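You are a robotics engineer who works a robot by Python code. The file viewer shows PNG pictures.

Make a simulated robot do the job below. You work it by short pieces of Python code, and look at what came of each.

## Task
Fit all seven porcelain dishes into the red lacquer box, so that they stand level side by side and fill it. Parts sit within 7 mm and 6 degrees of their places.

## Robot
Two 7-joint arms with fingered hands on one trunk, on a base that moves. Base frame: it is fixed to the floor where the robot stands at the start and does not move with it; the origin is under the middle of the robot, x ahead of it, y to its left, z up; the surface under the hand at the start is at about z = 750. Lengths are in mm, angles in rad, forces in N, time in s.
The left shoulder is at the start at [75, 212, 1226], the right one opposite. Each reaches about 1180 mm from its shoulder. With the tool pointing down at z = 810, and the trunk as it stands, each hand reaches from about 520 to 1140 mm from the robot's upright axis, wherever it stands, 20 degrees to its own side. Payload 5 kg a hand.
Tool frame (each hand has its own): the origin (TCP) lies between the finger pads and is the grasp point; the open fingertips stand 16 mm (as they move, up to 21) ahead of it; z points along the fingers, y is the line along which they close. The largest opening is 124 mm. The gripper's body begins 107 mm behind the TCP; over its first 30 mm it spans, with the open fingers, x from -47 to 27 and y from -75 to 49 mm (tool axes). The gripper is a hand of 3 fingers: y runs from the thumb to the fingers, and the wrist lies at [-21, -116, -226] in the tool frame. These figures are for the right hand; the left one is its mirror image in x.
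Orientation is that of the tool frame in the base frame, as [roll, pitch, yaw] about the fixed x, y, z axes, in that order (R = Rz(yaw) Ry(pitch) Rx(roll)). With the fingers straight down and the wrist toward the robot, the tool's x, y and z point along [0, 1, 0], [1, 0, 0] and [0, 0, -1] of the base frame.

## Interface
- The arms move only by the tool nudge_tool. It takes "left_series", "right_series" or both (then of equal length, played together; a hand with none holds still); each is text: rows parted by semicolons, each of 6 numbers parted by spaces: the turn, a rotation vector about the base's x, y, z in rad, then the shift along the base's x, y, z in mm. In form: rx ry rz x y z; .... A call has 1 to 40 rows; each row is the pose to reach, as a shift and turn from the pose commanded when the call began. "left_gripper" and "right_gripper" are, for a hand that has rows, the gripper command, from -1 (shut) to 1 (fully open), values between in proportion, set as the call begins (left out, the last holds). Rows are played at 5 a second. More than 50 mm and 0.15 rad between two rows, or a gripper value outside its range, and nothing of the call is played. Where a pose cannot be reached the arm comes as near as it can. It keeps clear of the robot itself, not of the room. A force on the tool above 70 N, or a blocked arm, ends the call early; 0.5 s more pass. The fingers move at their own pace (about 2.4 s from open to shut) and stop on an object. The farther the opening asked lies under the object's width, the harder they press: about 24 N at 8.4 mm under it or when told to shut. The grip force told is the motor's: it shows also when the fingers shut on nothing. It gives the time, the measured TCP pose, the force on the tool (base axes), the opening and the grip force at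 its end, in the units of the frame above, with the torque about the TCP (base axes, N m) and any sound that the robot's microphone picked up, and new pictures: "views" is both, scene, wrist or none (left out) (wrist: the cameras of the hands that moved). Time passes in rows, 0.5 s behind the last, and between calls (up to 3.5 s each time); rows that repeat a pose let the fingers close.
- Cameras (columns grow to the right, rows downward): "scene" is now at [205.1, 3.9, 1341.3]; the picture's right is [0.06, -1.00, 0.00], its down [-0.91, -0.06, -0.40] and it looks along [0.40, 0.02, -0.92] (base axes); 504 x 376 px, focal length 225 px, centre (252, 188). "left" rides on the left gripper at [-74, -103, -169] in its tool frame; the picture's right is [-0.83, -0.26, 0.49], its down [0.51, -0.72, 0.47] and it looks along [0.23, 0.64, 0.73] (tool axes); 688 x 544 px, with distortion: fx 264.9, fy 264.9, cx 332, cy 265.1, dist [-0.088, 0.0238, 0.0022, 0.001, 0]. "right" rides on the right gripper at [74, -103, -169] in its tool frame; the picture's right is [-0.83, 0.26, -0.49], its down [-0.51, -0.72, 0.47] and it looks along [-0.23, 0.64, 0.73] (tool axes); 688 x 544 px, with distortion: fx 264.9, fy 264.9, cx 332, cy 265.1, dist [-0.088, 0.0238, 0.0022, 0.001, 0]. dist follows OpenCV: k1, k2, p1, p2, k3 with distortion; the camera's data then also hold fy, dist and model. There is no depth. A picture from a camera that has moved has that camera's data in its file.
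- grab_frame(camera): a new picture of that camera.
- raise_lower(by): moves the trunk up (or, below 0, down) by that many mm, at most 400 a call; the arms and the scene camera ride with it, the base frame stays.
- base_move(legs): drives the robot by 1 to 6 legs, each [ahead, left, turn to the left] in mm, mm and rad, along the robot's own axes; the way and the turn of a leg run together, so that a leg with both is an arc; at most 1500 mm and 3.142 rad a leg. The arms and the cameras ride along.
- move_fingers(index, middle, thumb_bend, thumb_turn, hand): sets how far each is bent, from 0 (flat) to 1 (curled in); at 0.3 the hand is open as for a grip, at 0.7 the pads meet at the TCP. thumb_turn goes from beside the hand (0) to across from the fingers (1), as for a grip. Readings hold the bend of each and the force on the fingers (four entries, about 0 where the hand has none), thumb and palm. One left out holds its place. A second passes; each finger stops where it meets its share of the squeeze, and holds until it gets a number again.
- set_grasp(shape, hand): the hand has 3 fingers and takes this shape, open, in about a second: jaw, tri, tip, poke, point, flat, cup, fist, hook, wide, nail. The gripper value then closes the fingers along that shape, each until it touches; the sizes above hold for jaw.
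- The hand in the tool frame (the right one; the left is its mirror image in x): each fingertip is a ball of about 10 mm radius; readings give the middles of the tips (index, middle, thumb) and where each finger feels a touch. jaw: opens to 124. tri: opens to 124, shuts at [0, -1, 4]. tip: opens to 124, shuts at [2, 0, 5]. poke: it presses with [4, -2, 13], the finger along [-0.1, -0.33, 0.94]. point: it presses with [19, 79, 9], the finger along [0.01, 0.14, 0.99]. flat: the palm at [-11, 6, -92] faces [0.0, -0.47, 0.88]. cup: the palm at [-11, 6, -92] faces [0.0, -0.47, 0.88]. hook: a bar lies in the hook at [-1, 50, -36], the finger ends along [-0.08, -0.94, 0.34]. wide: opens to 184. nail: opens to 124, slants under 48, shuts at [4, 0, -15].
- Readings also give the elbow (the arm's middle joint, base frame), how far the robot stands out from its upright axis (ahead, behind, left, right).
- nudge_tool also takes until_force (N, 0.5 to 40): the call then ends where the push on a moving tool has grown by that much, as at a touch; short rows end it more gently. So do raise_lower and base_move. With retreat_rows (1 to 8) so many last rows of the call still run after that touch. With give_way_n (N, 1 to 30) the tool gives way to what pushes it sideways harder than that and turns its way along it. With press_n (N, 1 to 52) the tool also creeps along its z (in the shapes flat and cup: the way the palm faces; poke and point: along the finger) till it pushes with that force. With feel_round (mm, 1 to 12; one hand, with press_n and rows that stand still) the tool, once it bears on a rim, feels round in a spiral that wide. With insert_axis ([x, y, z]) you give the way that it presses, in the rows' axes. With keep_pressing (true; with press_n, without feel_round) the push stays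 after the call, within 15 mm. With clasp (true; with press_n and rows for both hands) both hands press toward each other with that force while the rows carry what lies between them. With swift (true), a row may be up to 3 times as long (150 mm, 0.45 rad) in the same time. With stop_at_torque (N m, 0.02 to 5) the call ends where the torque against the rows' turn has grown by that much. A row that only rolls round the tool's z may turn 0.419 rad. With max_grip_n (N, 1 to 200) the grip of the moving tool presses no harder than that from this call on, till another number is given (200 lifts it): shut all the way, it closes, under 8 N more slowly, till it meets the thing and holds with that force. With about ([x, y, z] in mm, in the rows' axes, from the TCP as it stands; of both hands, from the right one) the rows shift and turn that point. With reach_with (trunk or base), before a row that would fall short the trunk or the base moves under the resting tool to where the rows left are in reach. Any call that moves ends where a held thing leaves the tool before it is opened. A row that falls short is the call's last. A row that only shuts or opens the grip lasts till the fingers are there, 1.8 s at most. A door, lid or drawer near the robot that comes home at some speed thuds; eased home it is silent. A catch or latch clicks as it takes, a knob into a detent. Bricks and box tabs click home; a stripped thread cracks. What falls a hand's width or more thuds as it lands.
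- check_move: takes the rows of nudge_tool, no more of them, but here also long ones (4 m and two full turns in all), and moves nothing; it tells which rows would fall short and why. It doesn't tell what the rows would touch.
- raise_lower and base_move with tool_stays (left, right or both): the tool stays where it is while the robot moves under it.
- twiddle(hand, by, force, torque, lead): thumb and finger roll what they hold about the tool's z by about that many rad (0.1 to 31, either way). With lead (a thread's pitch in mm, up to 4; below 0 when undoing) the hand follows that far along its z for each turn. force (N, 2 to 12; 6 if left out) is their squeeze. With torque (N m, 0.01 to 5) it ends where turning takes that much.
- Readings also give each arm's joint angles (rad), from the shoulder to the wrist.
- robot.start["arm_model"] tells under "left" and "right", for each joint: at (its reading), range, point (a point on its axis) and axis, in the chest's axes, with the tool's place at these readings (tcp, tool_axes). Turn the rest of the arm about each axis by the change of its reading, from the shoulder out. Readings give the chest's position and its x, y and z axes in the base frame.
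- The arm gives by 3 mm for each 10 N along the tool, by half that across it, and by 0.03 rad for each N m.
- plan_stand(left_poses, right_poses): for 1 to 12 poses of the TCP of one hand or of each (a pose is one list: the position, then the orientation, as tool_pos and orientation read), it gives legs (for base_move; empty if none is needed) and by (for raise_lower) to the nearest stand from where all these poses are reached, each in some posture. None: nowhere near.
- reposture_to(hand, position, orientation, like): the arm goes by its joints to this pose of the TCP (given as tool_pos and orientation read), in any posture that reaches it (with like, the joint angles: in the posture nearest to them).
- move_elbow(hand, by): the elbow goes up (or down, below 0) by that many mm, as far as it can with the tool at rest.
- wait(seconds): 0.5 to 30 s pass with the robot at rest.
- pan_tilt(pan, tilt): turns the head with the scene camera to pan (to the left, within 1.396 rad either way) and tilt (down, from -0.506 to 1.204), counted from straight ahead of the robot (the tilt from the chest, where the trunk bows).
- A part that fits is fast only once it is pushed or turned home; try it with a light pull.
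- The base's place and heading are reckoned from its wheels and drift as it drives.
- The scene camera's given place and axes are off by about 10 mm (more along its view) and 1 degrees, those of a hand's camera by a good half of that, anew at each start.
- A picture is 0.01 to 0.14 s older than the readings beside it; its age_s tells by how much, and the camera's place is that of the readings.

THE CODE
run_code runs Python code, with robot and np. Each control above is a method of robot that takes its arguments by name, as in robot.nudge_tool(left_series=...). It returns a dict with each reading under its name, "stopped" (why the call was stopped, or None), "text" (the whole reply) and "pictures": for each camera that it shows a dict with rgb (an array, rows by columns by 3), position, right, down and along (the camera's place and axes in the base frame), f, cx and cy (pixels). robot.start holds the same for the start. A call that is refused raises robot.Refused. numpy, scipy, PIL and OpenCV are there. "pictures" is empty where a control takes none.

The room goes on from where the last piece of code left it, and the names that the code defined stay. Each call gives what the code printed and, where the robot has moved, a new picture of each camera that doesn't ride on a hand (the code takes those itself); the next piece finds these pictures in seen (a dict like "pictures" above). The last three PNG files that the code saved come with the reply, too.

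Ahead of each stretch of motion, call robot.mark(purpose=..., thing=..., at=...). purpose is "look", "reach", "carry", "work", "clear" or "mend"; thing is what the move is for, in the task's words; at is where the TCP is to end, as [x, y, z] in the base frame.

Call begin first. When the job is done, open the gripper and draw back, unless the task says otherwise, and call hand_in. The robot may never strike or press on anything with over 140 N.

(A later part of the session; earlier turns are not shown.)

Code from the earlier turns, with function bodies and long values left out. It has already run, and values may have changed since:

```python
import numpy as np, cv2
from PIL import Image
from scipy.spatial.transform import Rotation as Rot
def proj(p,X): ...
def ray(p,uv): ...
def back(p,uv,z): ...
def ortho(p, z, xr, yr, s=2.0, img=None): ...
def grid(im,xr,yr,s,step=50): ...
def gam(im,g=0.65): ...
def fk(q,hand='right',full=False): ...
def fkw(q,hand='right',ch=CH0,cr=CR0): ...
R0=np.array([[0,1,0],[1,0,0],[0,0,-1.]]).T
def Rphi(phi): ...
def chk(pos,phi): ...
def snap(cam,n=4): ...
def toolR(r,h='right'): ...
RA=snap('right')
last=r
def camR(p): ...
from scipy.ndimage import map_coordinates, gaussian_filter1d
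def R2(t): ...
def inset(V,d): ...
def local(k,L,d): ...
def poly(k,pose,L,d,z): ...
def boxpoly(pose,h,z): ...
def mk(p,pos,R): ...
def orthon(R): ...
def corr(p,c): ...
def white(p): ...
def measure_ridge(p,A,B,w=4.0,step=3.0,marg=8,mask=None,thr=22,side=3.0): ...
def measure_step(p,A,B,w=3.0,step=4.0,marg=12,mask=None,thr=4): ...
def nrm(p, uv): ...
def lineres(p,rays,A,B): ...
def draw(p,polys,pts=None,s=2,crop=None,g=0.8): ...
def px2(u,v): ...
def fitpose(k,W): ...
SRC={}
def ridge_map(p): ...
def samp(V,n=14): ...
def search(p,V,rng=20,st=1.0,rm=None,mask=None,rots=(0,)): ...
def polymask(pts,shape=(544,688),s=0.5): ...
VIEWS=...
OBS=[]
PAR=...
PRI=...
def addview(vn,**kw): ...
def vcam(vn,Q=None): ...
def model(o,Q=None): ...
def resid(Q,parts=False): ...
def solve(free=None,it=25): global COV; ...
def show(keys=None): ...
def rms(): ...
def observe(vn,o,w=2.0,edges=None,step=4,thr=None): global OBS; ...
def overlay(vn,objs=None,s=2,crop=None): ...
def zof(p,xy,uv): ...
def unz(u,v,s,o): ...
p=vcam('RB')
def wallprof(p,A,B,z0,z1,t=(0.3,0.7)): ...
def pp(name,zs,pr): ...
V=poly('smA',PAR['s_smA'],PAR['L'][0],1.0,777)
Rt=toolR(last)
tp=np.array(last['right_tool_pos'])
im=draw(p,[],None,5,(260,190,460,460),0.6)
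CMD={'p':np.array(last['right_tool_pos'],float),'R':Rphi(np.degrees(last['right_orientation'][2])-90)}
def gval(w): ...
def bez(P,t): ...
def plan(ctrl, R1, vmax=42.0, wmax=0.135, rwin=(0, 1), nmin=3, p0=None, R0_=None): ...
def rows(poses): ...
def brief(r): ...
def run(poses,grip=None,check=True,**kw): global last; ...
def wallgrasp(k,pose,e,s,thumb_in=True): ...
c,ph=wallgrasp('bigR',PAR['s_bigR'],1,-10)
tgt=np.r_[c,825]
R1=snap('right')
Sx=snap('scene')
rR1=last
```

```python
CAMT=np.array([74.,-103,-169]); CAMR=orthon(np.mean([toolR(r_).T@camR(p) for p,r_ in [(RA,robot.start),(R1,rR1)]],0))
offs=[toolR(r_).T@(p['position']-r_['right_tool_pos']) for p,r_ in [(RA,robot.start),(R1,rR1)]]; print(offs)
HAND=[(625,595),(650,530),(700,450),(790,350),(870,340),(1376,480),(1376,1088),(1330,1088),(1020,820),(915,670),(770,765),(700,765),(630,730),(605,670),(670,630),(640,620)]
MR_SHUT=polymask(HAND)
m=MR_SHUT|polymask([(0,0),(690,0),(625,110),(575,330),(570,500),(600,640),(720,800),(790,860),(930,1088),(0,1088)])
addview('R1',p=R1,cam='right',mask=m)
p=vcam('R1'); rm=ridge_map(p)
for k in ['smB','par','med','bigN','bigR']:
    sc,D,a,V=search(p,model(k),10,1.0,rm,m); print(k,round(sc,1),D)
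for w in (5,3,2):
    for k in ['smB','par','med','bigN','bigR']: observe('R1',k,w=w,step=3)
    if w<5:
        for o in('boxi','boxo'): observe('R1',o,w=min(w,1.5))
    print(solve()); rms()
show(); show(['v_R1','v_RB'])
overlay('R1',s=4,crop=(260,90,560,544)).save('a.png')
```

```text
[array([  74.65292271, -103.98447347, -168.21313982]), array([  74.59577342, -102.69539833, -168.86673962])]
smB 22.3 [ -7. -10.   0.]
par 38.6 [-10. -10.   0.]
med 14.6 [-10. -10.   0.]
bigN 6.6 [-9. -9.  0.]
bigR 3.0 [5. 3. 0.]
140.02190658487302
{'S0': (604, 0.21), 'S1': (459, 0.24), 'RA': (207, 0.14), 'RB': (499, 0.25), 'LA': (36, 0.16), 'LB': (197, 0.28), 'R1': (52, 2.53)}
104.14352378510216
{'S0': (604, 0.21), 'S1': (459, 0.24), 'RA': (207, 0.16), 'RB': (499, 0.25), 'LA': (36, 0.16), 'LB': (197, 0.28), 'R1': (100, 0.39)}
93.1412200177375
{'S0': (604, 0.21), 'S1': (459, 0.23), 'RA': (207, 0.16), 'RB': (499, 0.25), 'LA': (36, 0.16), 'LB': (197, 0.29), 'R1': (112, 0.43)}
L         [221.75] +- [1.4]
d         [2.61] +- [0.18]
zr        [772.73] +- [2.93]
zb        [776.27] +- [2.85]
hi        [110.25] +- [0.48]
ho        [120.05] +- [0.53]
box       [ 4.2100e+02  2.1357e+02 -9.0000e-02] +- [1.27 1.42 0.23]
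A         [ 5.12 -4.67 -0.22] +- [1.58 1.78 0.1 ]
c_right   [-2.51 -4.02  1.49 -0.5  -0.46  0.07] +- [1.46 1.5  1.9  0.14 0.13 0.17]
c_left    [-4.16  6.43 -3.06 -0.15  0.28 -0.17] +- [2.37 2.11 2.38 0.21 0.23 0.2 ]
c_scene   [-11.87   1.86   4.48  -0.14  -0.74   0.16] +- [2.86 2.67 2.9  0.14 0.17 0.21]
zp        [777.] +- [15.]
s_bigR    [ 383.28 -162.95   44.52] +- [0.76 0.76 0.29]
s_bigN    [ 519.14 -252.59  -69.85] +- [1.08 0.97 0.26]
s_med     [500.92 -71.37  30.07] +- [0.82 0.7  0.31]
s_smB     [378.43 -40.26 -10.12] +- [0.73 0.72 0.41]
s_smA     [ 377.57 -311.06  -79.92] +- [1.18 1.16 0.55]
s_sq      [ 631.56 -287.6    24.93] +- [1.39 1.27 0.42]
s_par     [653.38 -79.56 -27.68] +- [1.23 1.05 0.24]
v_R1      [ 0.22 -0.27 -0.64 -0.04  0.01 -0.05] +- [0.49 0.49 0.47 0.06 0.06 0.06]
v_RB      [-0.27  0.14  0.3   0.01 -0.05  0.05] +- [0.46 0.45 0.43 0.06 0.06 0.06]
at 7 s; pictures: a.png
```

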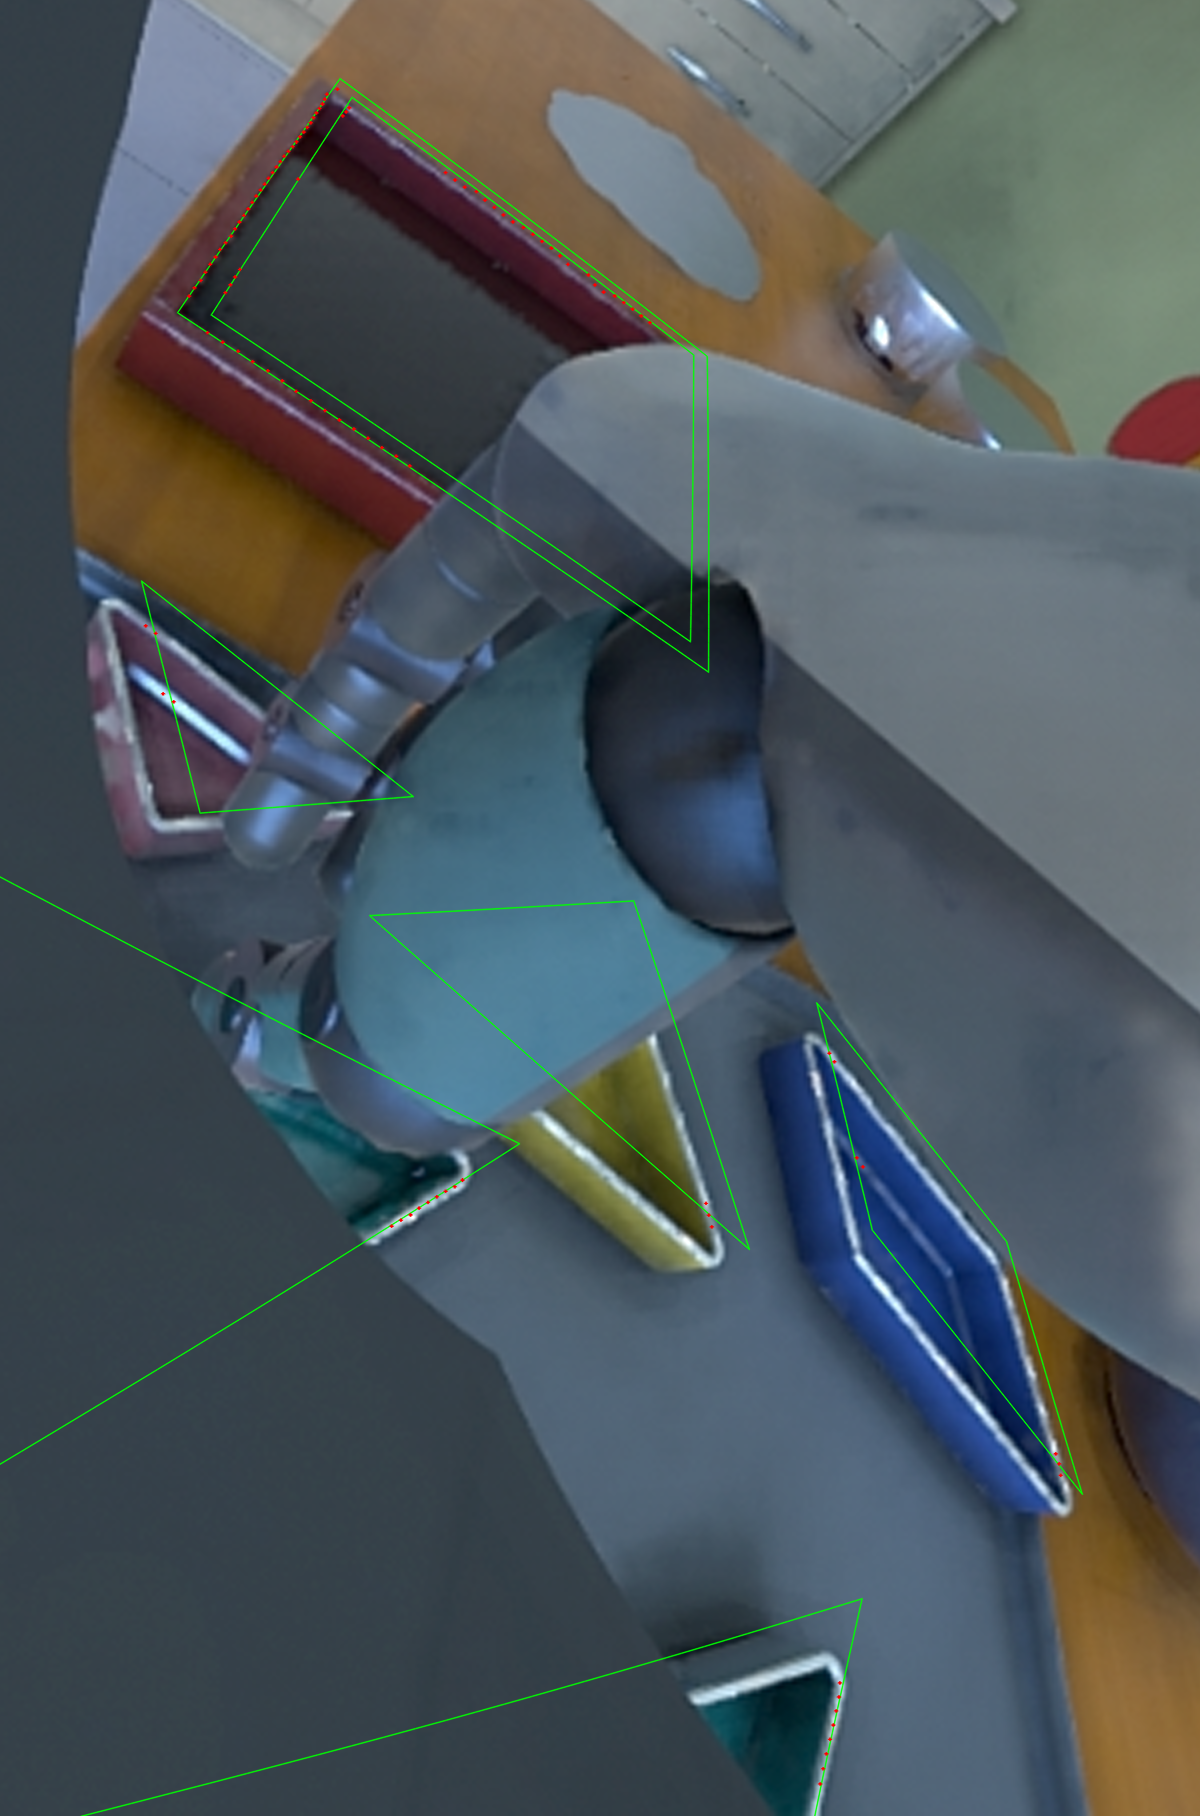

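```python
OBS=[ob for ob in OBS if ob['v']!='R1']; PAR['v_R1'][:]=0
print(solve()); 
p=vcam('R1'); rm=ridge_map(p)
def joint_search(p,objs,mask,rng=25,st=1.0):
    rm=ridge_map(p)*(~mask); X=np.concatenate([samp(model(k),25) for k in objs])
    g=np.arange(-rng,rng+.01,st); D=np.stack(np.meshgrid(g,g,[0.],indexing='ij'),-1).reshape(-1,3)
    uv=proj(p,X[None]+D[:,None]); sc=map_coordinates(rm,[uv[...,1],uv[...,0]],order=1).mean(1); i=sc.argmax(); return sc[i],D[i]
sc,D=joint_search(p,['smB','par','med','bigN','bigR'],m); print(sc,D)
for k in ['smB','par','med','bigN','bigR']:
    sc,D2,a,V=search(p,model(k)+D,5,0.5,rm,m); print(k,round(sc,1),D+D2)
    for i in range(len(V)):
        uv=measure_ridge(p,V[i],V[(i+1)%len(V)],w=2.5,mask=m,side=3.5,step=3)
        if len(uv)>2: OBS.append(dict(v='R1',o=k,e=i,uv=uv,rays=nrm(p,uv)))
print(solve()); rms()
for w in (2,):
    for k in ['smB','par','med','bigN','bigR']: observe('R1',k,w=w,step=3)
    for o in('boxi','boxo'): observe('R1',o,w=1.5)
    print(solve()); rms()
show(); show(['v_R1','v_RB'])
overlay('R1',s=4,crop=(260,90,560,544)).save('a.png')
```

```text
42.4701132906264
17.091589 [ -9. -11.   0.]
smB 22.7 [ -7.  -10.5   0. ]
par 41.6 [-10.  -11.5   0. ]
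med 15.0 [ -9. -11.   0.]
bigN 6.6 [-9. -9.  0.]
bigR 3.0 [-6.5 -8.5  0. ]
50.61829250584471
{'S0': (604, 0.16), 'S1': (459, 0.22), 'RA': (207, 0.14), 'RB': (499, 0.21), 'LA': (36, 0.15), 'LB': (197, 0.27), 'R1': (173, 0.16)}
57.88942878541447
{'S0': (604, 0.17), 'S1': (459, 0.23), 'RA': (207, 0.15), 'RB': (499, 0.22), 'LA': (36, 0.15), 'LB': (197, 0.28), 'R1': (341, 0.27)}
L         [220.6] +- [1.23]
d         [2.43] +- [0.16]
zr        [773.57] +- [2.81]
zb        [776.61] +- [2.8]
hi        [110.42] +- [0.46]
ho        [120.34] +- [0.5]
box       [ 4.2271e+02  2.0319e+02 -2.2000e-01] +- [1.23 1.24 0.23]
A         [ 4.44 -5.82 -0.24] +- [1.52 1.74 0.09]
c_right   [ 5.85  2.09  3.82 -0.26 -0.28  0.33] +- [1.42 1.46 1.88 0.13 0.12 0.17]
c_left    [ 2.11 -0.21 -3.75 -0.08  0.51 -0.12] +- [2.26 2.08 2.37 0.21 0.23 0.2 ]
c_scene   [-3.85  2.55  5.14  0.04 -0.61  0.33] +- [2.81 2.59 2.86 0.14 0.16 0.21]
zp        [777.] +- [15.]
s_bigR    [ 383.36 -172.54   44.69] +- [0.75 0.75 0.26]
s_bigN    [ 519.9  -263.33  -70.34] +- [1.02 0.97 0.25]
s_med     [501.91 -82.14  29.7 ] +- [0.72 0.65 0.3 ]
s_smB     [379.12 -50.39 -10.53] +- [0.67 0.67 0.36]
s_smA     [ 377.38 -320.54  -80.35] +- [1.18 1.15 0.55]
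s_sq      [ 631.91 -298.85   24.68] +- [1.29 1.27 0.41]
s_par     [654.33 -91.01 -27.84] +- [1.07 1.01 0.24]
v_R1      [ 0.05  0.04  0.14  0.03 -0.   -0.02] +- [0.49 0.49 0.47 0.06 0.06 0.06]
v_RB      [-0.19  0.23 -0.02 -0.03 -0.03  0.03] +- [0.46 0.45 0.43 0.06 0.06 0.05]
at 7 s; pictures: a.png
```

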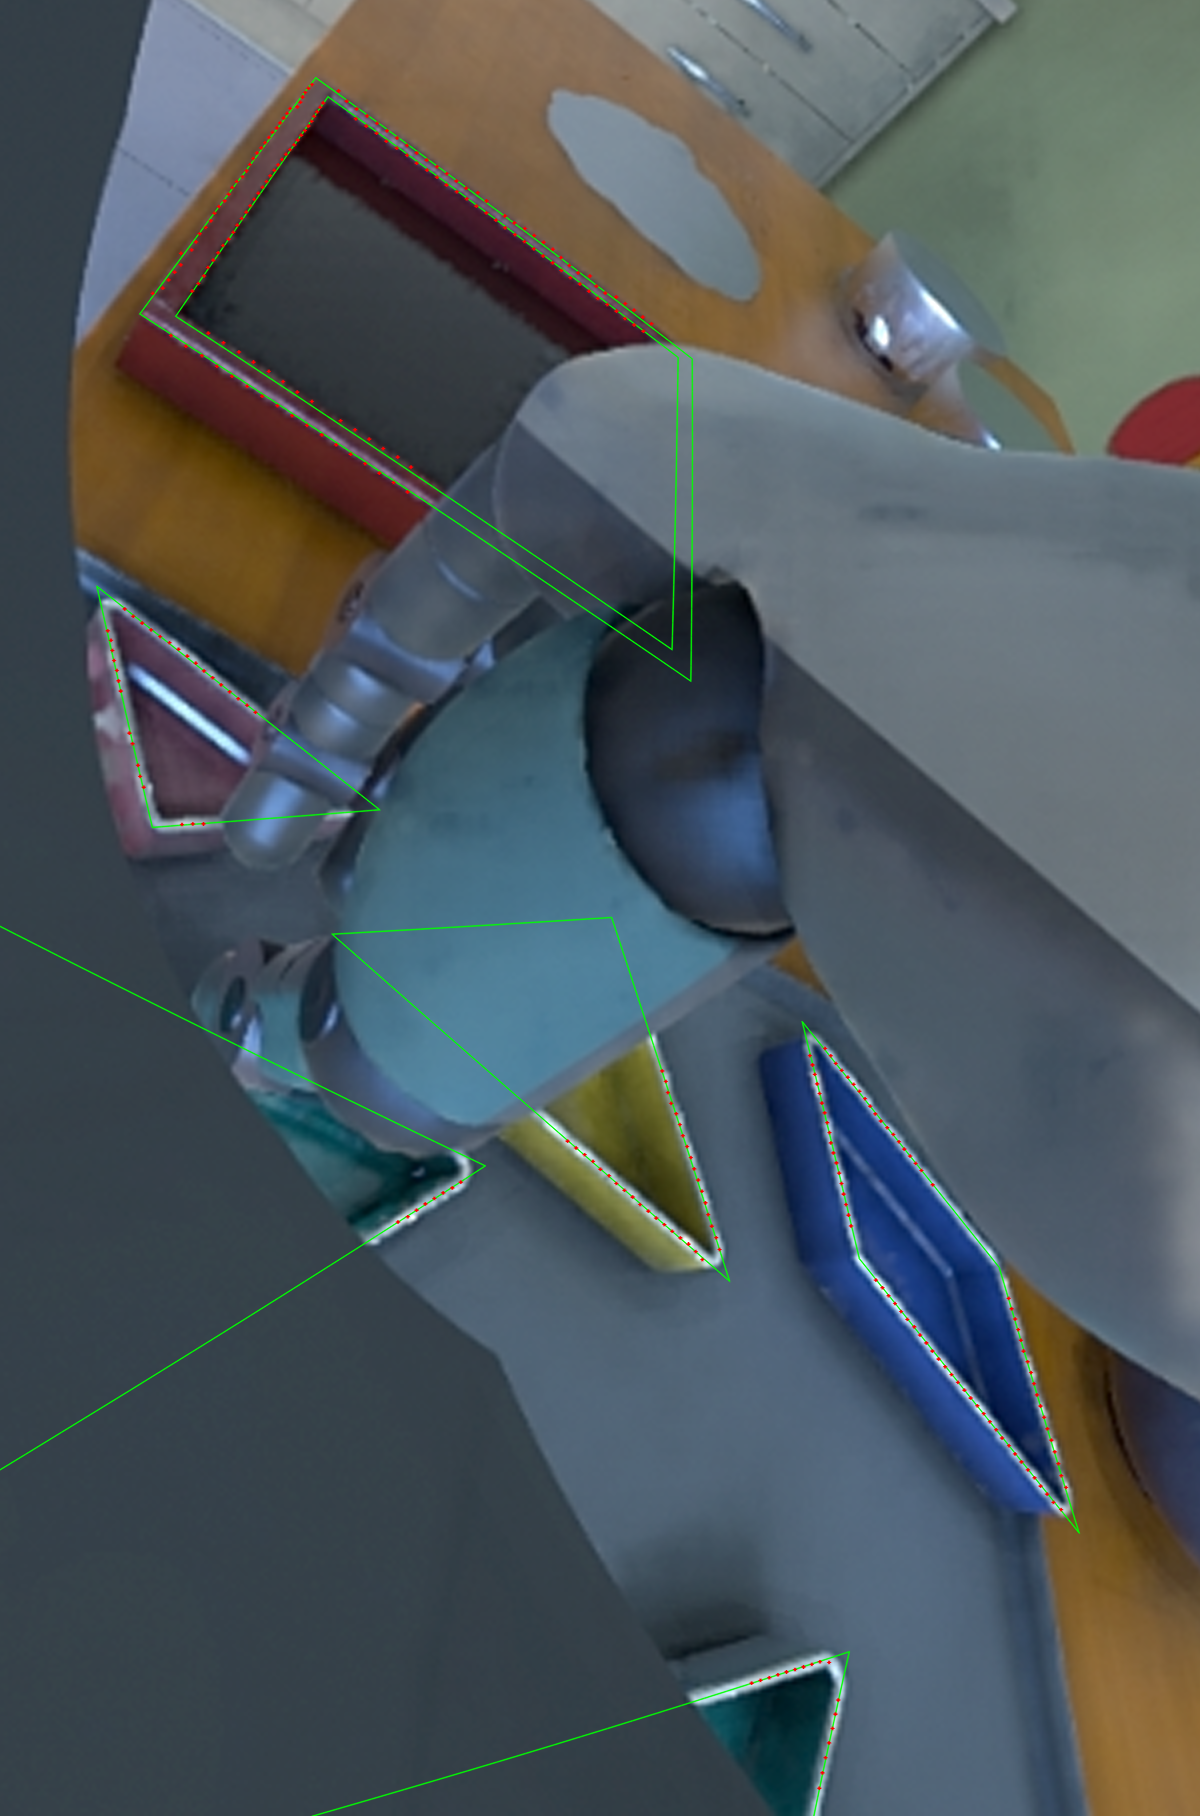

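```python
def ball(p,X,r=10):
    d=(X-p['position']); d/=np.linalg.norm(d); a=np.cross(d,[0,0,1]); a/=np.linalg.norm(a); b=np.cross(d,a)
    t=np.linspace(0,2*np.pi,40)[:-1]; return X+r*(np.cos(t)[:,None]*a+np.sin(t)[:,None]*b)
def tipsw(r): return np.array(r['right_tool_pos'])+np.array(r['right_fingertips'])@toolR(r).T
rB=dict(right_tool_pos=[425.5,-26.0,983.3],right_orientation=[-3.141,0.001,1.569],right_fingertips=[[9.7,71.6,3.9],[-15.5,72.0,4.6],[0.2,-72.6,1.8]])
p=vcam('RB'); a=draw(p,[(ball(p,X),(0,255,0)) for X in tipsw(rB)],None,10,(320,220,400,290),0.6)
b=draw(p,[(ball(p,X),(0,255,0)) for X in tipsw(rB)],None,10,(270,380,350,450),0.6)
p=vcam('R1'); c=draw(p,[(ball(p,X),(0,255,0)) for X in tipsw(rR1)],None,10,(290,240,370,380),0.6)
Image.fromarray(np.hstack([np.vstack([a,b]),c])).save('a.png')
p=corr(Sx,PAR['c_scene']); Image.fromarray(draw(p,[(ball(p,X),(0,255,0)) for X in tipsw(rR1)]+[(model(k),(255,255,0)) for k in SRC],None,14,(345,80,440,165),0.6)).save('b.png')
```

```text
at 7 s; pictures: a.png, b.png
```

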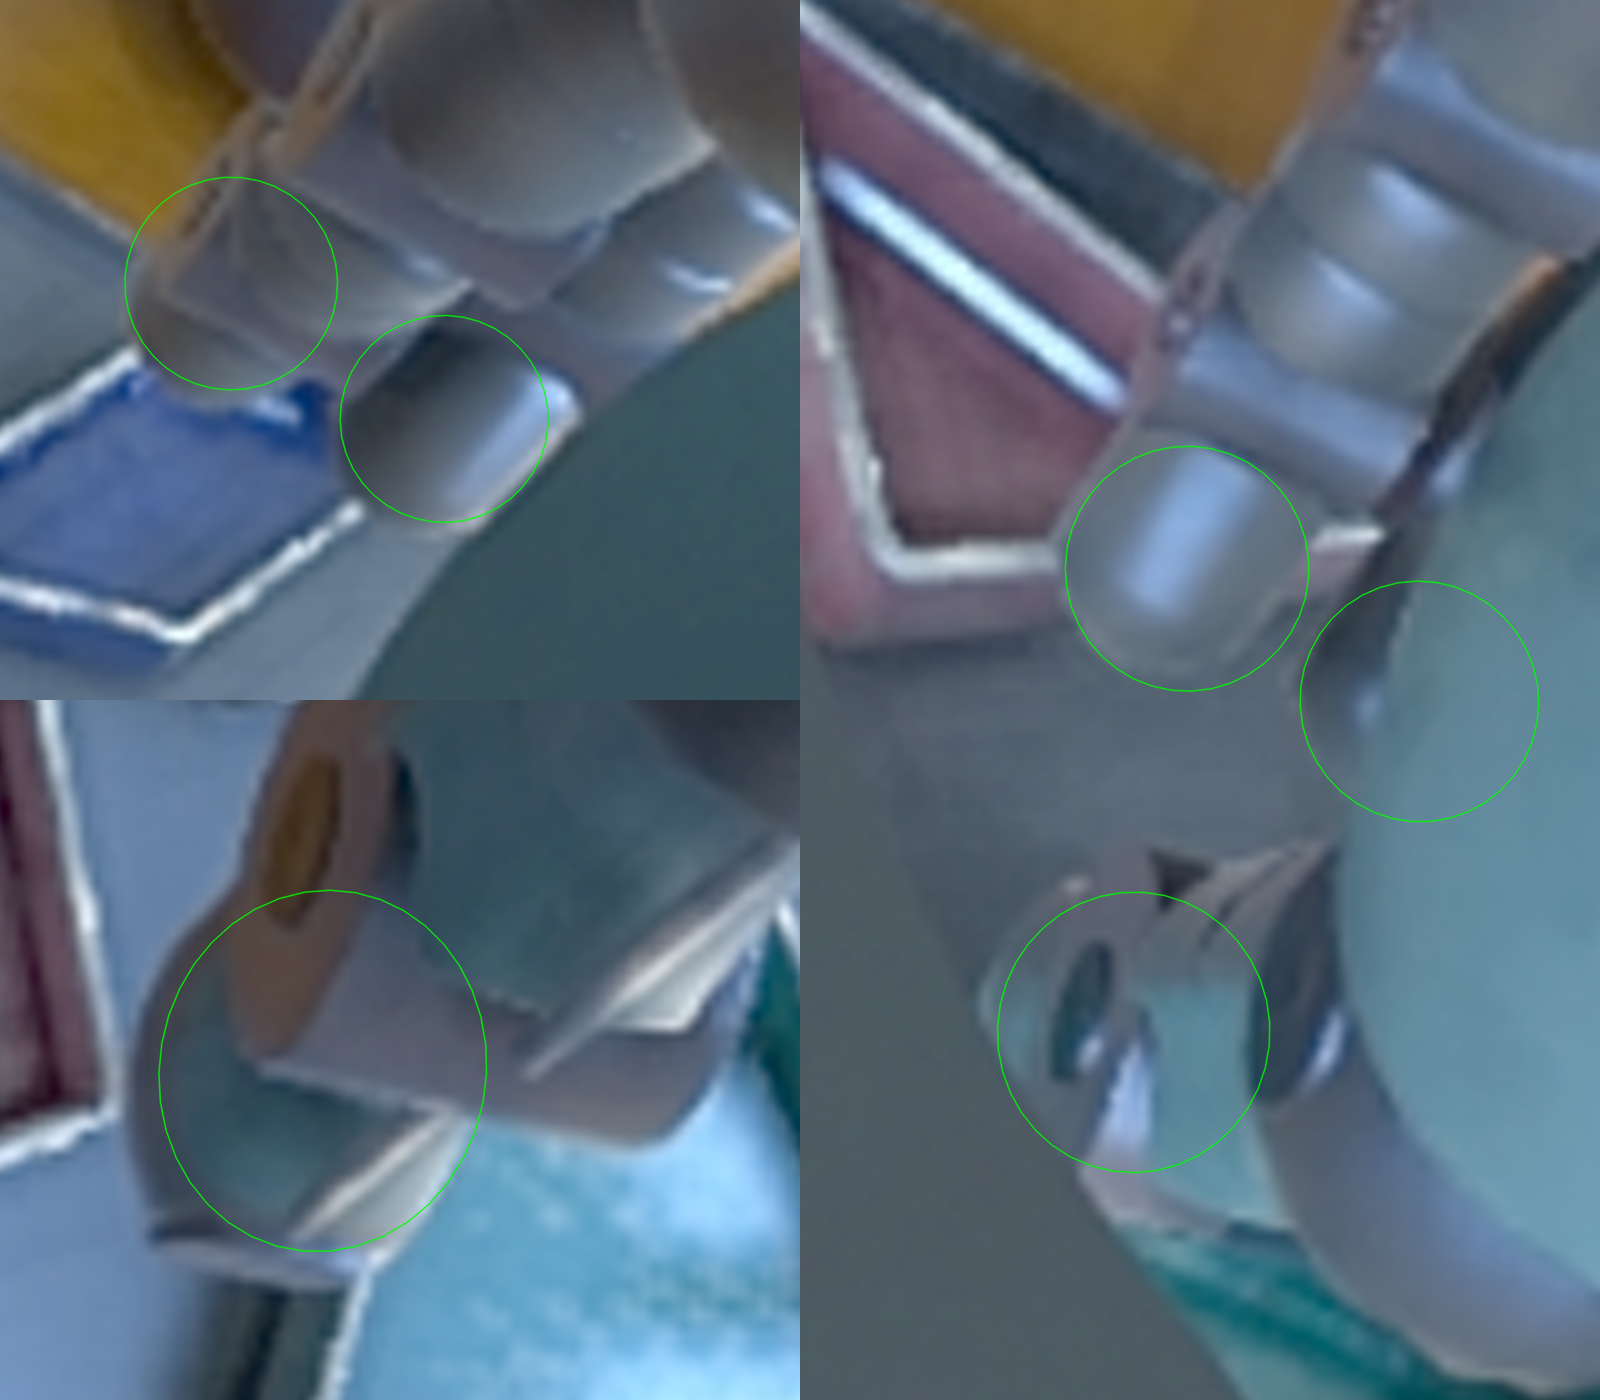

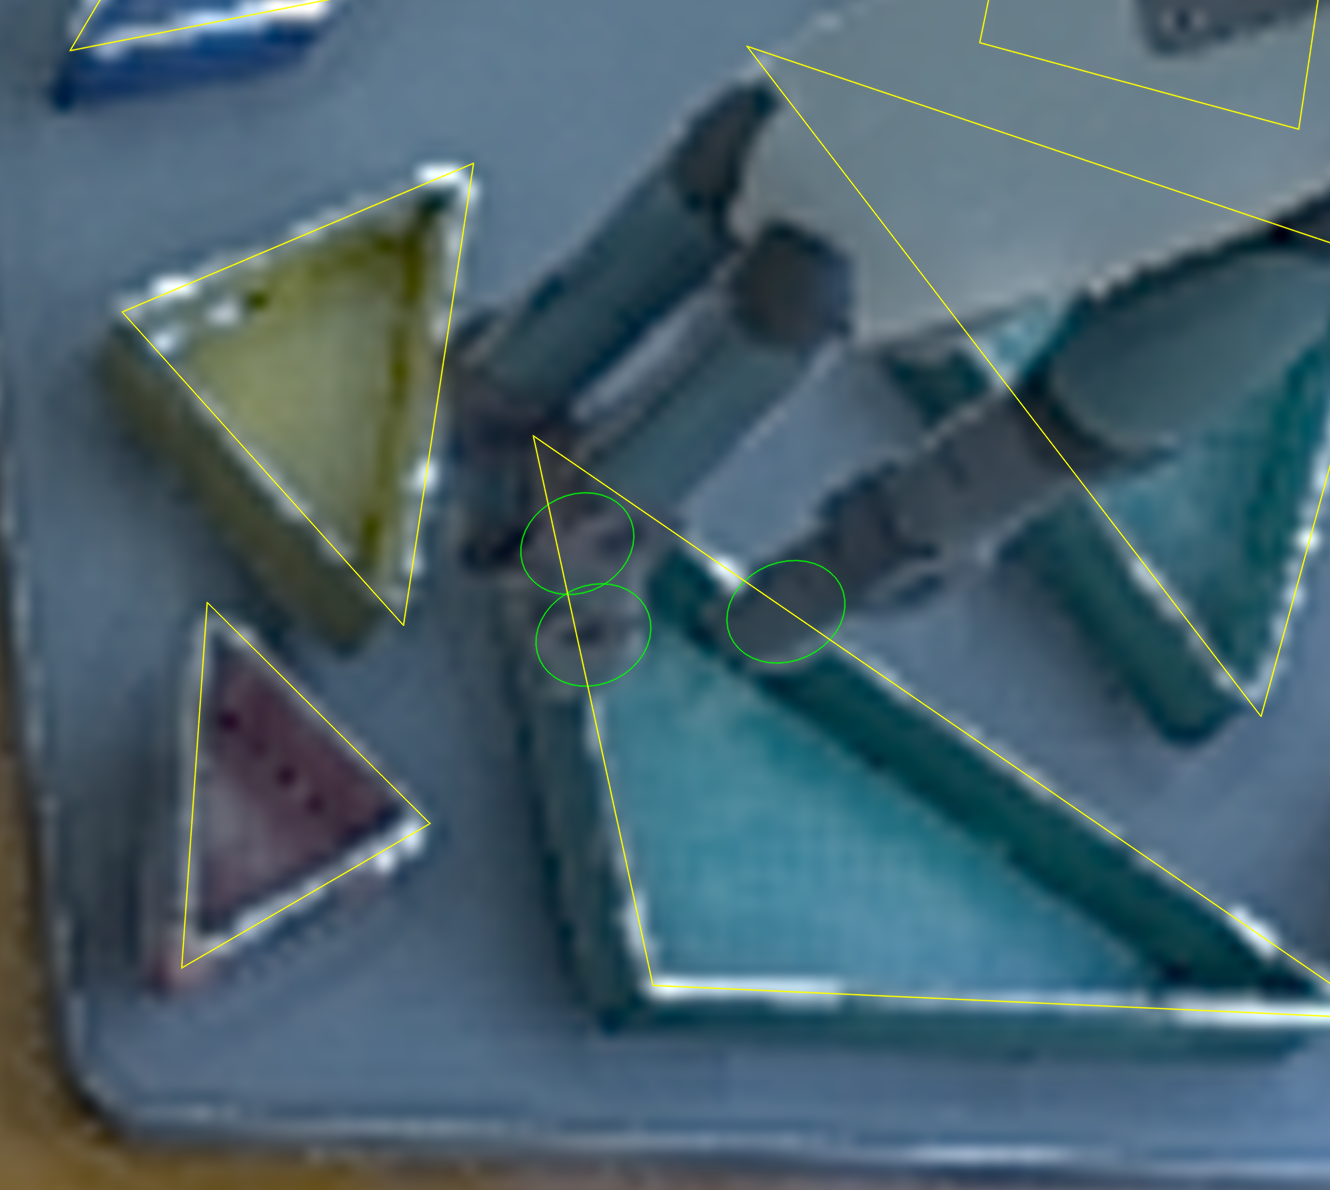

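```python
CAMT=np.array([74.3,-103.2,-168.6])
def tool_from_view(vn,r):
    p=corr(VIEWS[vn]['p'],PAR['v_'+vn]); R=camR(p)@CAMR.T; pos=p['position']-R@CAMT
    Rm=orthon(0.6*R+0.4*toolR(r)); return 0.6*pos+0.4*np.array(r['right_tool_pos']),Rm
def sync(vn,r):
    CMD['p'],CMD['R']=tool_from_view(vn,r); print('tool at',CMD['p'].round(1),np.degrees(Rot.from_matrix(CMD['R']@R0.T).as_rotvec()).round(2))
sync('R1',rR1)
c,ph=wallgrasp('bigR',PAR['s_bigR'],1,-8); print(c,ph)
robot.mark(purpose='reach',thing='near big triangular dish',at=[float(c[0]),float(c[1]),772])
Rg=Rphi(ph)
ps=[(np.r_[CMD['p'][:2]+(c-CMD['p'][:2])*f,z],Rg) for f,z in [(0.35,818),(0.8,809),(1,799),(1,789),(1,781),(1,776),(1,773),(1,770.5),(1,768),(1,766)]]
ps.append((np.r_[c,767.5],Rg))
r=run(ps,until_force=3,retreat_rows=1)
R2_=snap('right'); rR2=last
Image.fromarray(gam(R2_['rgb'],0.7)).resize((1376,1088),Image.LANCZOS).save('r.png')
```

```text
tool at [ 394.6 -115.   823.9] [2.300e-01 6.000e-02 8.957e+01]
[ 391.62743966 -123.02116375] 89.68594803184384
t 10.7 stop None pos [391.3, -122.2, 775.4] cmd [ 391.6 -123.   767.5] rot err [-0.26 -0.29  0.4 ] F [0.3, 0.5, 0.5] M [-0.02, -0.01, -0.01]
  w 17.8 gf 0.1 ff [0.2, 0.0, 0.0, 0.0, 0.1, 0.0] tips [[7.5, 18.9, 5.5], [-15.6, 18.4, 5.0], [0.4, -20.0, 4.3]] elbow [-24.7, -283.6, 908.1] q [0.874, 0.745, -0.197, 1.599, 1.429, -1.681, -1.283]
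   ["right joints allow a turn about the tool's z of: [4.014, -2.094]", 'a touch in row 9; it went on from row 11']
at 11 s; pictures: scene, r.png
```

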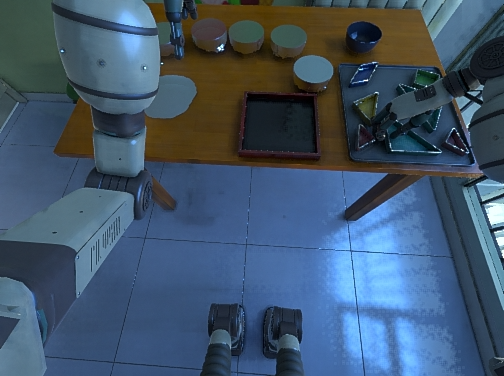

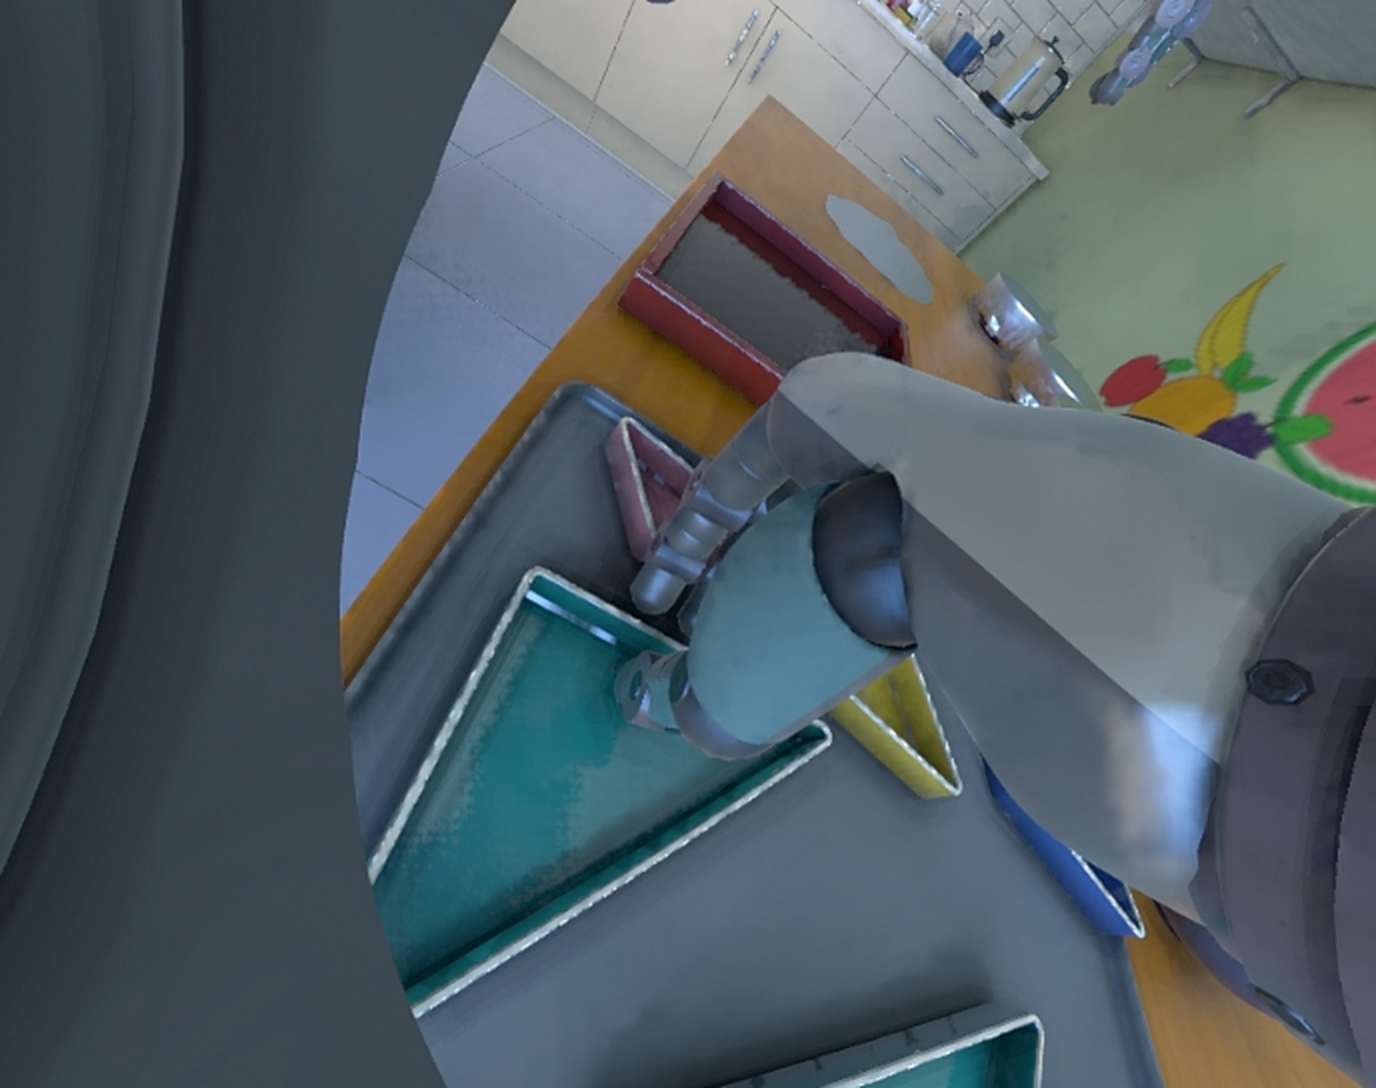

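```python
m=MR_SHUT|polymask([(0,0),(530,0),(410,270),(355,560),(355,700),(385,880),(440,1040),(470,1088),(0,1088)])
addview('R2',p=R2_,cam='right',mask=m)
for w in (3,2):
    for k in ['smB','par','med','bigN','bigR']: observe('R2',k,w=w,step=3)
    for o in('boxi','boxo'): observe('R2',o,w=1.5)
    print(solve()); rms()
show(); show(['v_R1','v_R2'])
overlay('R2',s=4,crop=(160,180,560,544)).save('a.png')
sync('R2',rR2)
p=vcam('R2'); zr=PAR['zr'][0]
V=poly('bigR',PAR['s_bigR'],PAR['L'][0],4.0,zr); pp('bigR leg inner',*wallprof(p,V[1],V[2],780,748,(0.8,0.92)))
print(wallgrasp('bigR',PAR['s_bigR'],1,-8))
# rim width from above
def crossprof(p,A,B,t=(0.3,0.7)):
    e=(B-A)/np.linalg.norm(B-A); n=np.array([e[1],-e[0],0]); s=np.arange(-4,4.1,0.5); W=white(p); out=[]
    for a in s:
        uv=proj(p,np.linspace(A+(B-A)*t[0],A+(B-A)*t[1],40)+n*a); out.append(map_coordinates(W,[uv[:,1],uv[:,0]],order=1).mean())
    return dict(zip(s.tolist(),np.round(out).tolist()))
V=model('bigR'); print(crossprof(p,V[2],V[0],(0.15,0.6))); print(crossprof(p,V[0],V[1],(0.35,0.7)))
```

```text
77.54094035074968
{'S0': (604, 0.17), 'S1': (459, 0.24), 'RA': (207, 0.15), 'RB': (499, 0.21), 'LA': (36, 0.15), 'LB': (197, 0.28), 'R1': (341, 0.28), 'R2': (332, 0.3)}
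75.13306805108586
{'S0': (604, 0.17), 'S1': (459, 0.25), 'RA': (207, 0.16), 'RB': (499, 0.22), 'LA': (36, 0.15), 'LB': (197, 0.27), 'R1': (341, 0.26), 'R2': (345, 0.24)}
L         [220.49] +- [1.01]
d         [2.44] +- [0.14]
zr        [774.08] +- [2.61]
zb        [776.72] +- [2.62]
hi        [110.43] +- [0.35]
ho        [120.37] +- [0.37]
box       [ 4.2314e+02  2.0257e+02 -2.0000e-01] +- [1.2  0.94 0.23]
A         [ 4.36 -5.67 -0.22] +- [1.35 1.61 0.09]
c_right   [ 6.48  1.91  4.22 -0.26 -0.28  0.32] +- [1.36 1.4  1.85 0.12 0.11 0.16]
c_left    [ 2.45 -0.71 -3.81 -0.07  0.51 -0.15] +- [2.07 1.97 2.36 0.21 0.23 0.19]
c_scene   [-3.2   1.99  5.58  0.05 -0.6   0.29] +- [2.66 2.38 2.72 0.14 0.16 0.21]
zp        [777.] +- [15.]
s_bigR    [ 384.14 -172.75   44.8 ] +- [0.63 0.62 0.23]
s_bigN    [ 520.48 -263.51  -70.3 ] +- [0.9  0.78 0.24]
s_med     [502.4  -82.5   29.76] +- [0.6  0.55 0.29]
s_smB     [379.63 -50.87 -10.53] +- [0.57 0.58 0.34]
s_smA     [ 378.19 -320.77  -80.31] +- [1.09 0.94 0.55]
s_sq      [ 632.41 -298.93   24.71] +- [1.11 1.08 0.41]
s_par     [654.69 -91.27 -27.82] +- [0.83 0.94 0.23]
v_R1      [-0.02  0.38 -0.35 -0.01 -0.01 -0.05] +- [0.38 0.38 0.36 0.05 0.05 0.05]
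v_R2      [ 0.07 -0.34  0.53  0.02  0.02  0.06] +- [0.4  0.39 0.38 0.05 0.05 0.05]
tool at [ 391.2 -122.3  775.6] [-5.400e-01 -2.000e-02  9.007e+01]
bigR leg inner 780:35,46,53 778:103,125,140 776:106,141,168 774:52,99,126 772:6,60,77 770:5,61,73 768:4,57,69 766:3,53,65 764:3,50,61 762:2,46,60 760:13,56,80 758:37,79,115 756:43,85,124 754:31,70,101 752:3,39,57 750:1,38,49
(array([ 392.30807904, -123.24554977]), np.float64(89.79988394950048))
{-4.0: 28.0, -3.5: 25.0, -3.0: 23.0, -2.5: 21.0, -2.0: 30.0, -1.5: 71.0, -1.0: 112.0, -0.5: 127.0, 0.0: 130.0, 0.5: 127.0, 1.0: 109.0, 1.5: 68.0, 2.0: 34.0, 2.5: 21.0, 3.0: 18.0, 3.5: 19.0, 4.0: 21.0}
{-4.0: 9.0, -3.5: 10.0, -3.0: 12.0, -2.5: 15.0, -2.0: 23.0, -1.5: 44.0, -1.0: 87.0, -0.5: 123.0, 0.0: 137.0, 0.5: 140.0, 1.0: 111.0, 1.5: 53.0, 2.0: 35.0, 2.5: 37.0, 3.0: 40.0, 3.5: 44.0, 4.0: 46.0}
at 11 s; pictures: a.png
```

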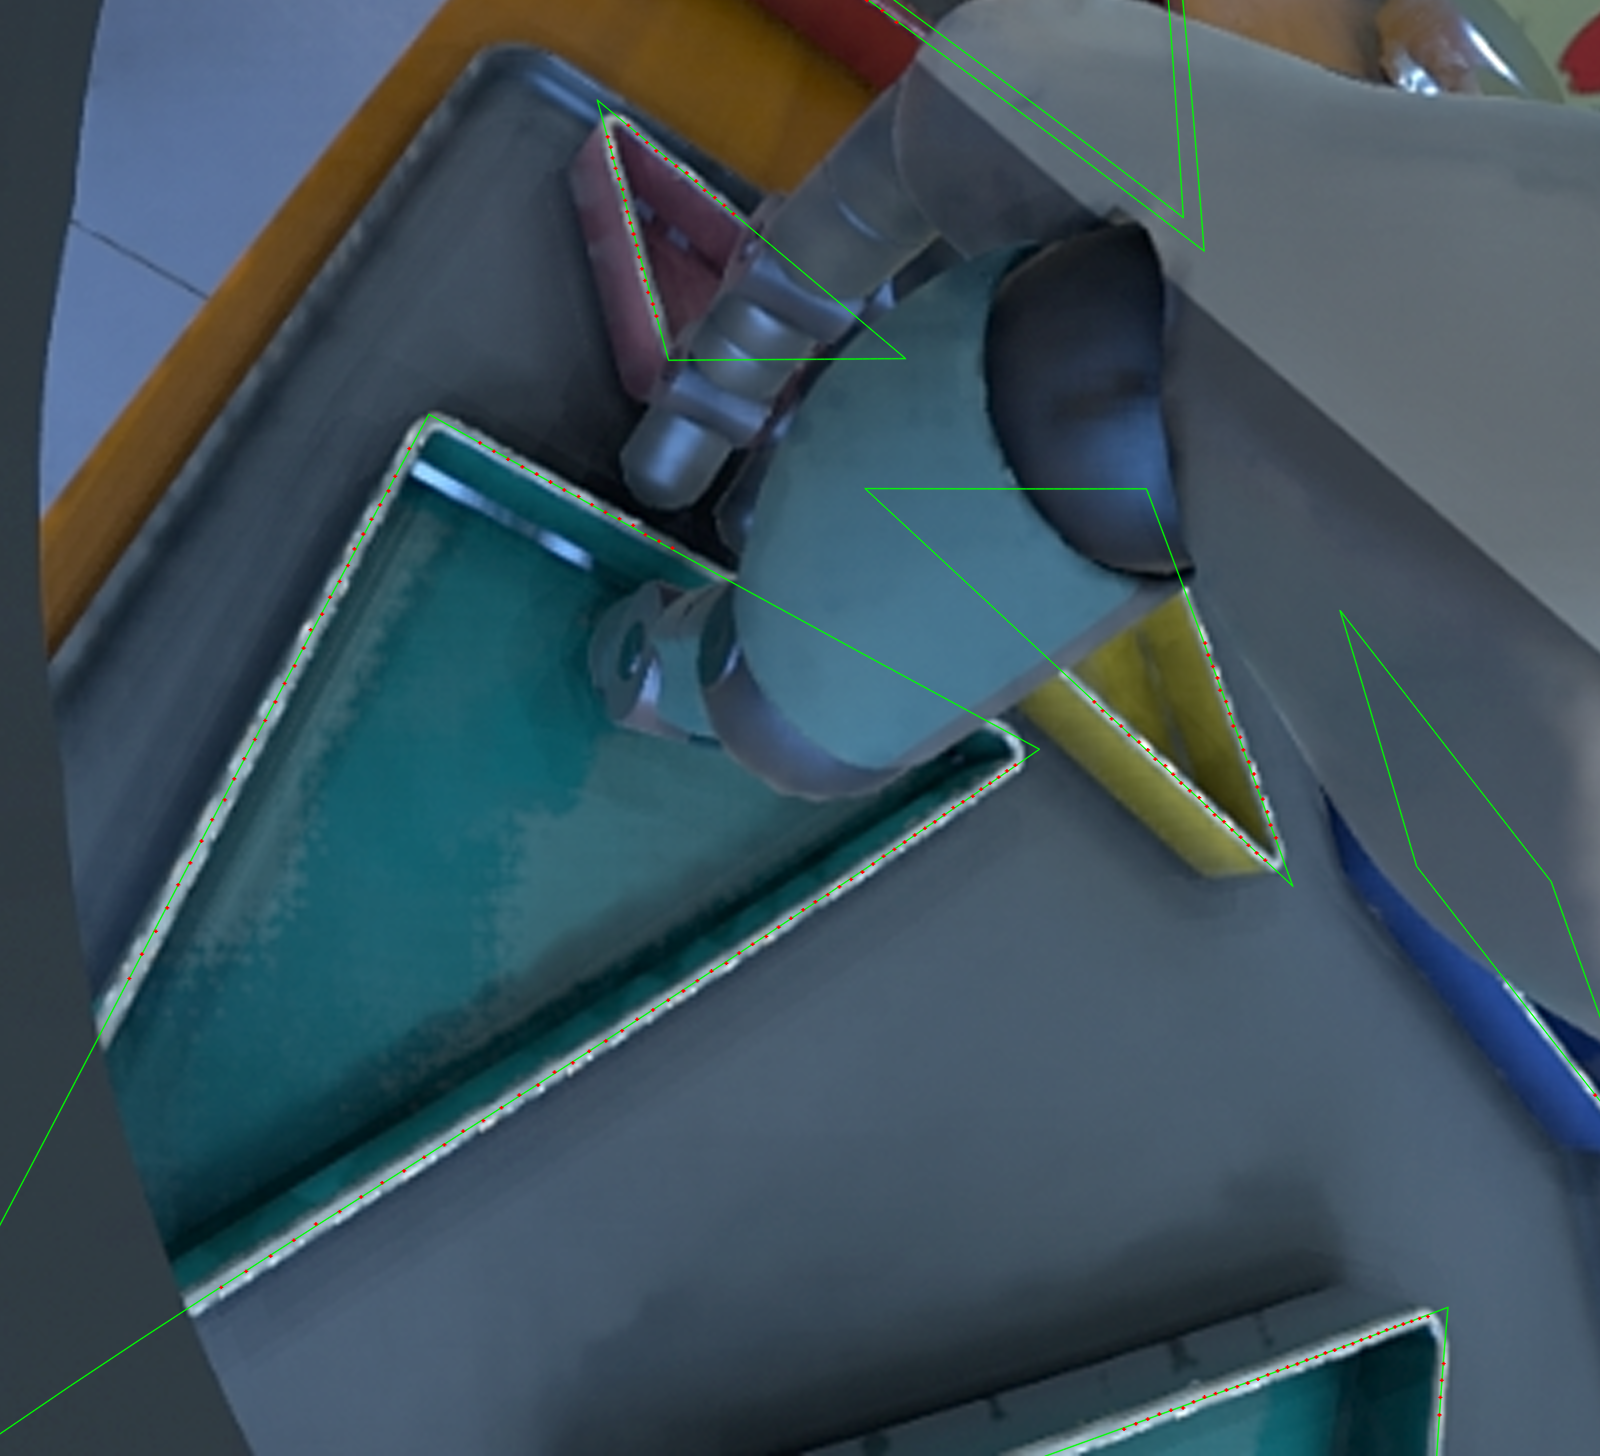

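```python
PRI['L']=(np.array([220.]),np.array([0.3])); PRI['zr']=(np.array([775.]),np.array([0.7]))
robot.mark(purpose='reach',thing='near big triangular dish',at=[391.3,-122.7,774.7])
g=CMD['p']+[0,-0.4,-0.9]
r=run([(g,CMD['R'])]*4,grip=0,check=False)
print(r['text'])
R3=snap('right'); rR3=last
Image.fromarray(draw(R3,[],None,4,(160,180,560,544),0.7)).save('a.png')
```

```text
t 12.4 stop None pos [391.7, -120.7, 773.7] cmd [ 391.2 -122.7  774.7] rot err [0.13 0.06 0.02] F [0.7, 0.3, 0.3] M [0.03, -0.01, 0.03]
  w 0.0 gf 23.9 ff [13.4, 7.2, 0.1, 0.1, 20.5, 0.0] tips [[8.0, 8.2, 4.4], [-15.6, 8.1, 5.8], [0.2, -8.7, 2.8]] elbow [-24.7, -283.6, 908.1] q [0.873, 0.745, -0.197, 1.597, 1.431, -1.681, -1.285]
   ['left_mean force: [0.0, -0.12, -0.07]', 'right_mean force: [-0.14, 0.31, 0.01]', 'right_touch: [[7.6, 1.9, 5.1], [-14.9, 0.7, 4.4], [-0.5, -1.7, 2.9]]', "right joints allow a turn about the tool's z of: [4.189, -2.094]"]
t: 12.4
left_tool_pos: [482.5, 448.4, 1005.2]
left_orientation: [-3.141, 0.0, 1.569]
left_force: [-0.3, -0.9, 0.6]
left_mean force: [0.0, -0.12, -0.07]
left_moment: [-0.01, 0.0, 0.01]
left_gripper_width: 124.1
left_gripper_force: 0.1
left_shape: jaw
left_bend: [0.3, 0.3, 0.3, 0.97]
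left_finger forces: [0.0, 0.0, 0.1, 0.0, 0.1, 0.1]
left_fingertips: [[-9.2, 70.9, 3.8], [16.2, 70.9, 5.2], [-0.1, -72.2, 1.5]]
left_joint angles: [1.126, 0.234, -0.143, 2.023, 0.25, -1.967, 0.248]
left_elbow: [120.9, 564.8, 872.7]
right_tool_pos: [391.7, -120.7, 773.7]
right_orientation: [-3.138, 0.005, -3.14]
right_force: [0.7, 0.3, 0.3]
right_mean force: [-0.14, 0.31, 0.01]
right_moment: [0.03, -0.01, 0.03]
right_gripper_width: 0.0
right_gripper_force: 23.9
right_shape: jaw
right_bend: [0.7, 0.7, 0.7, 1.0]
right_finger forces: [13.4, 7.2, 0.1, 0.1, 20.5, 0.0]
right_fingertips: [[8.0, 8.2, 4.4], [-15.6, 8.1, 5.8], [0.2, -8.7, 2.8]]
right_touch: [[7.6, 1.9, 5.1], [-14.9, 0.7, 4.4], [-0.5, -1.7, 2.9]]
right_joint angles: [0.873, 0.745, -0.197, 1.597, 1.431, -1.681, -1.285]
right_elbow: [-24.7, -283.6, 908.1]
right joints allow a turn about the tool's z of: [4.189, -2.094]
trunk travel left (down, up): [-422.0, 141.0]
robot x, y, heading: [-260.0, 243.2, -0.002]
stands out: [836.0, 263.0, 391.0, 626.0]
chest position: [-202.4, 248.2, 1236.1]
chest axes: [[0.882, -0.0016, -0.4713], [0.0018, 1.0, 0.0001], [0.4713, -0.0009, 0.882]]
head pan, tilt: [0.061, 1.157]
at 12 s; pictures: scene, a.png
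```

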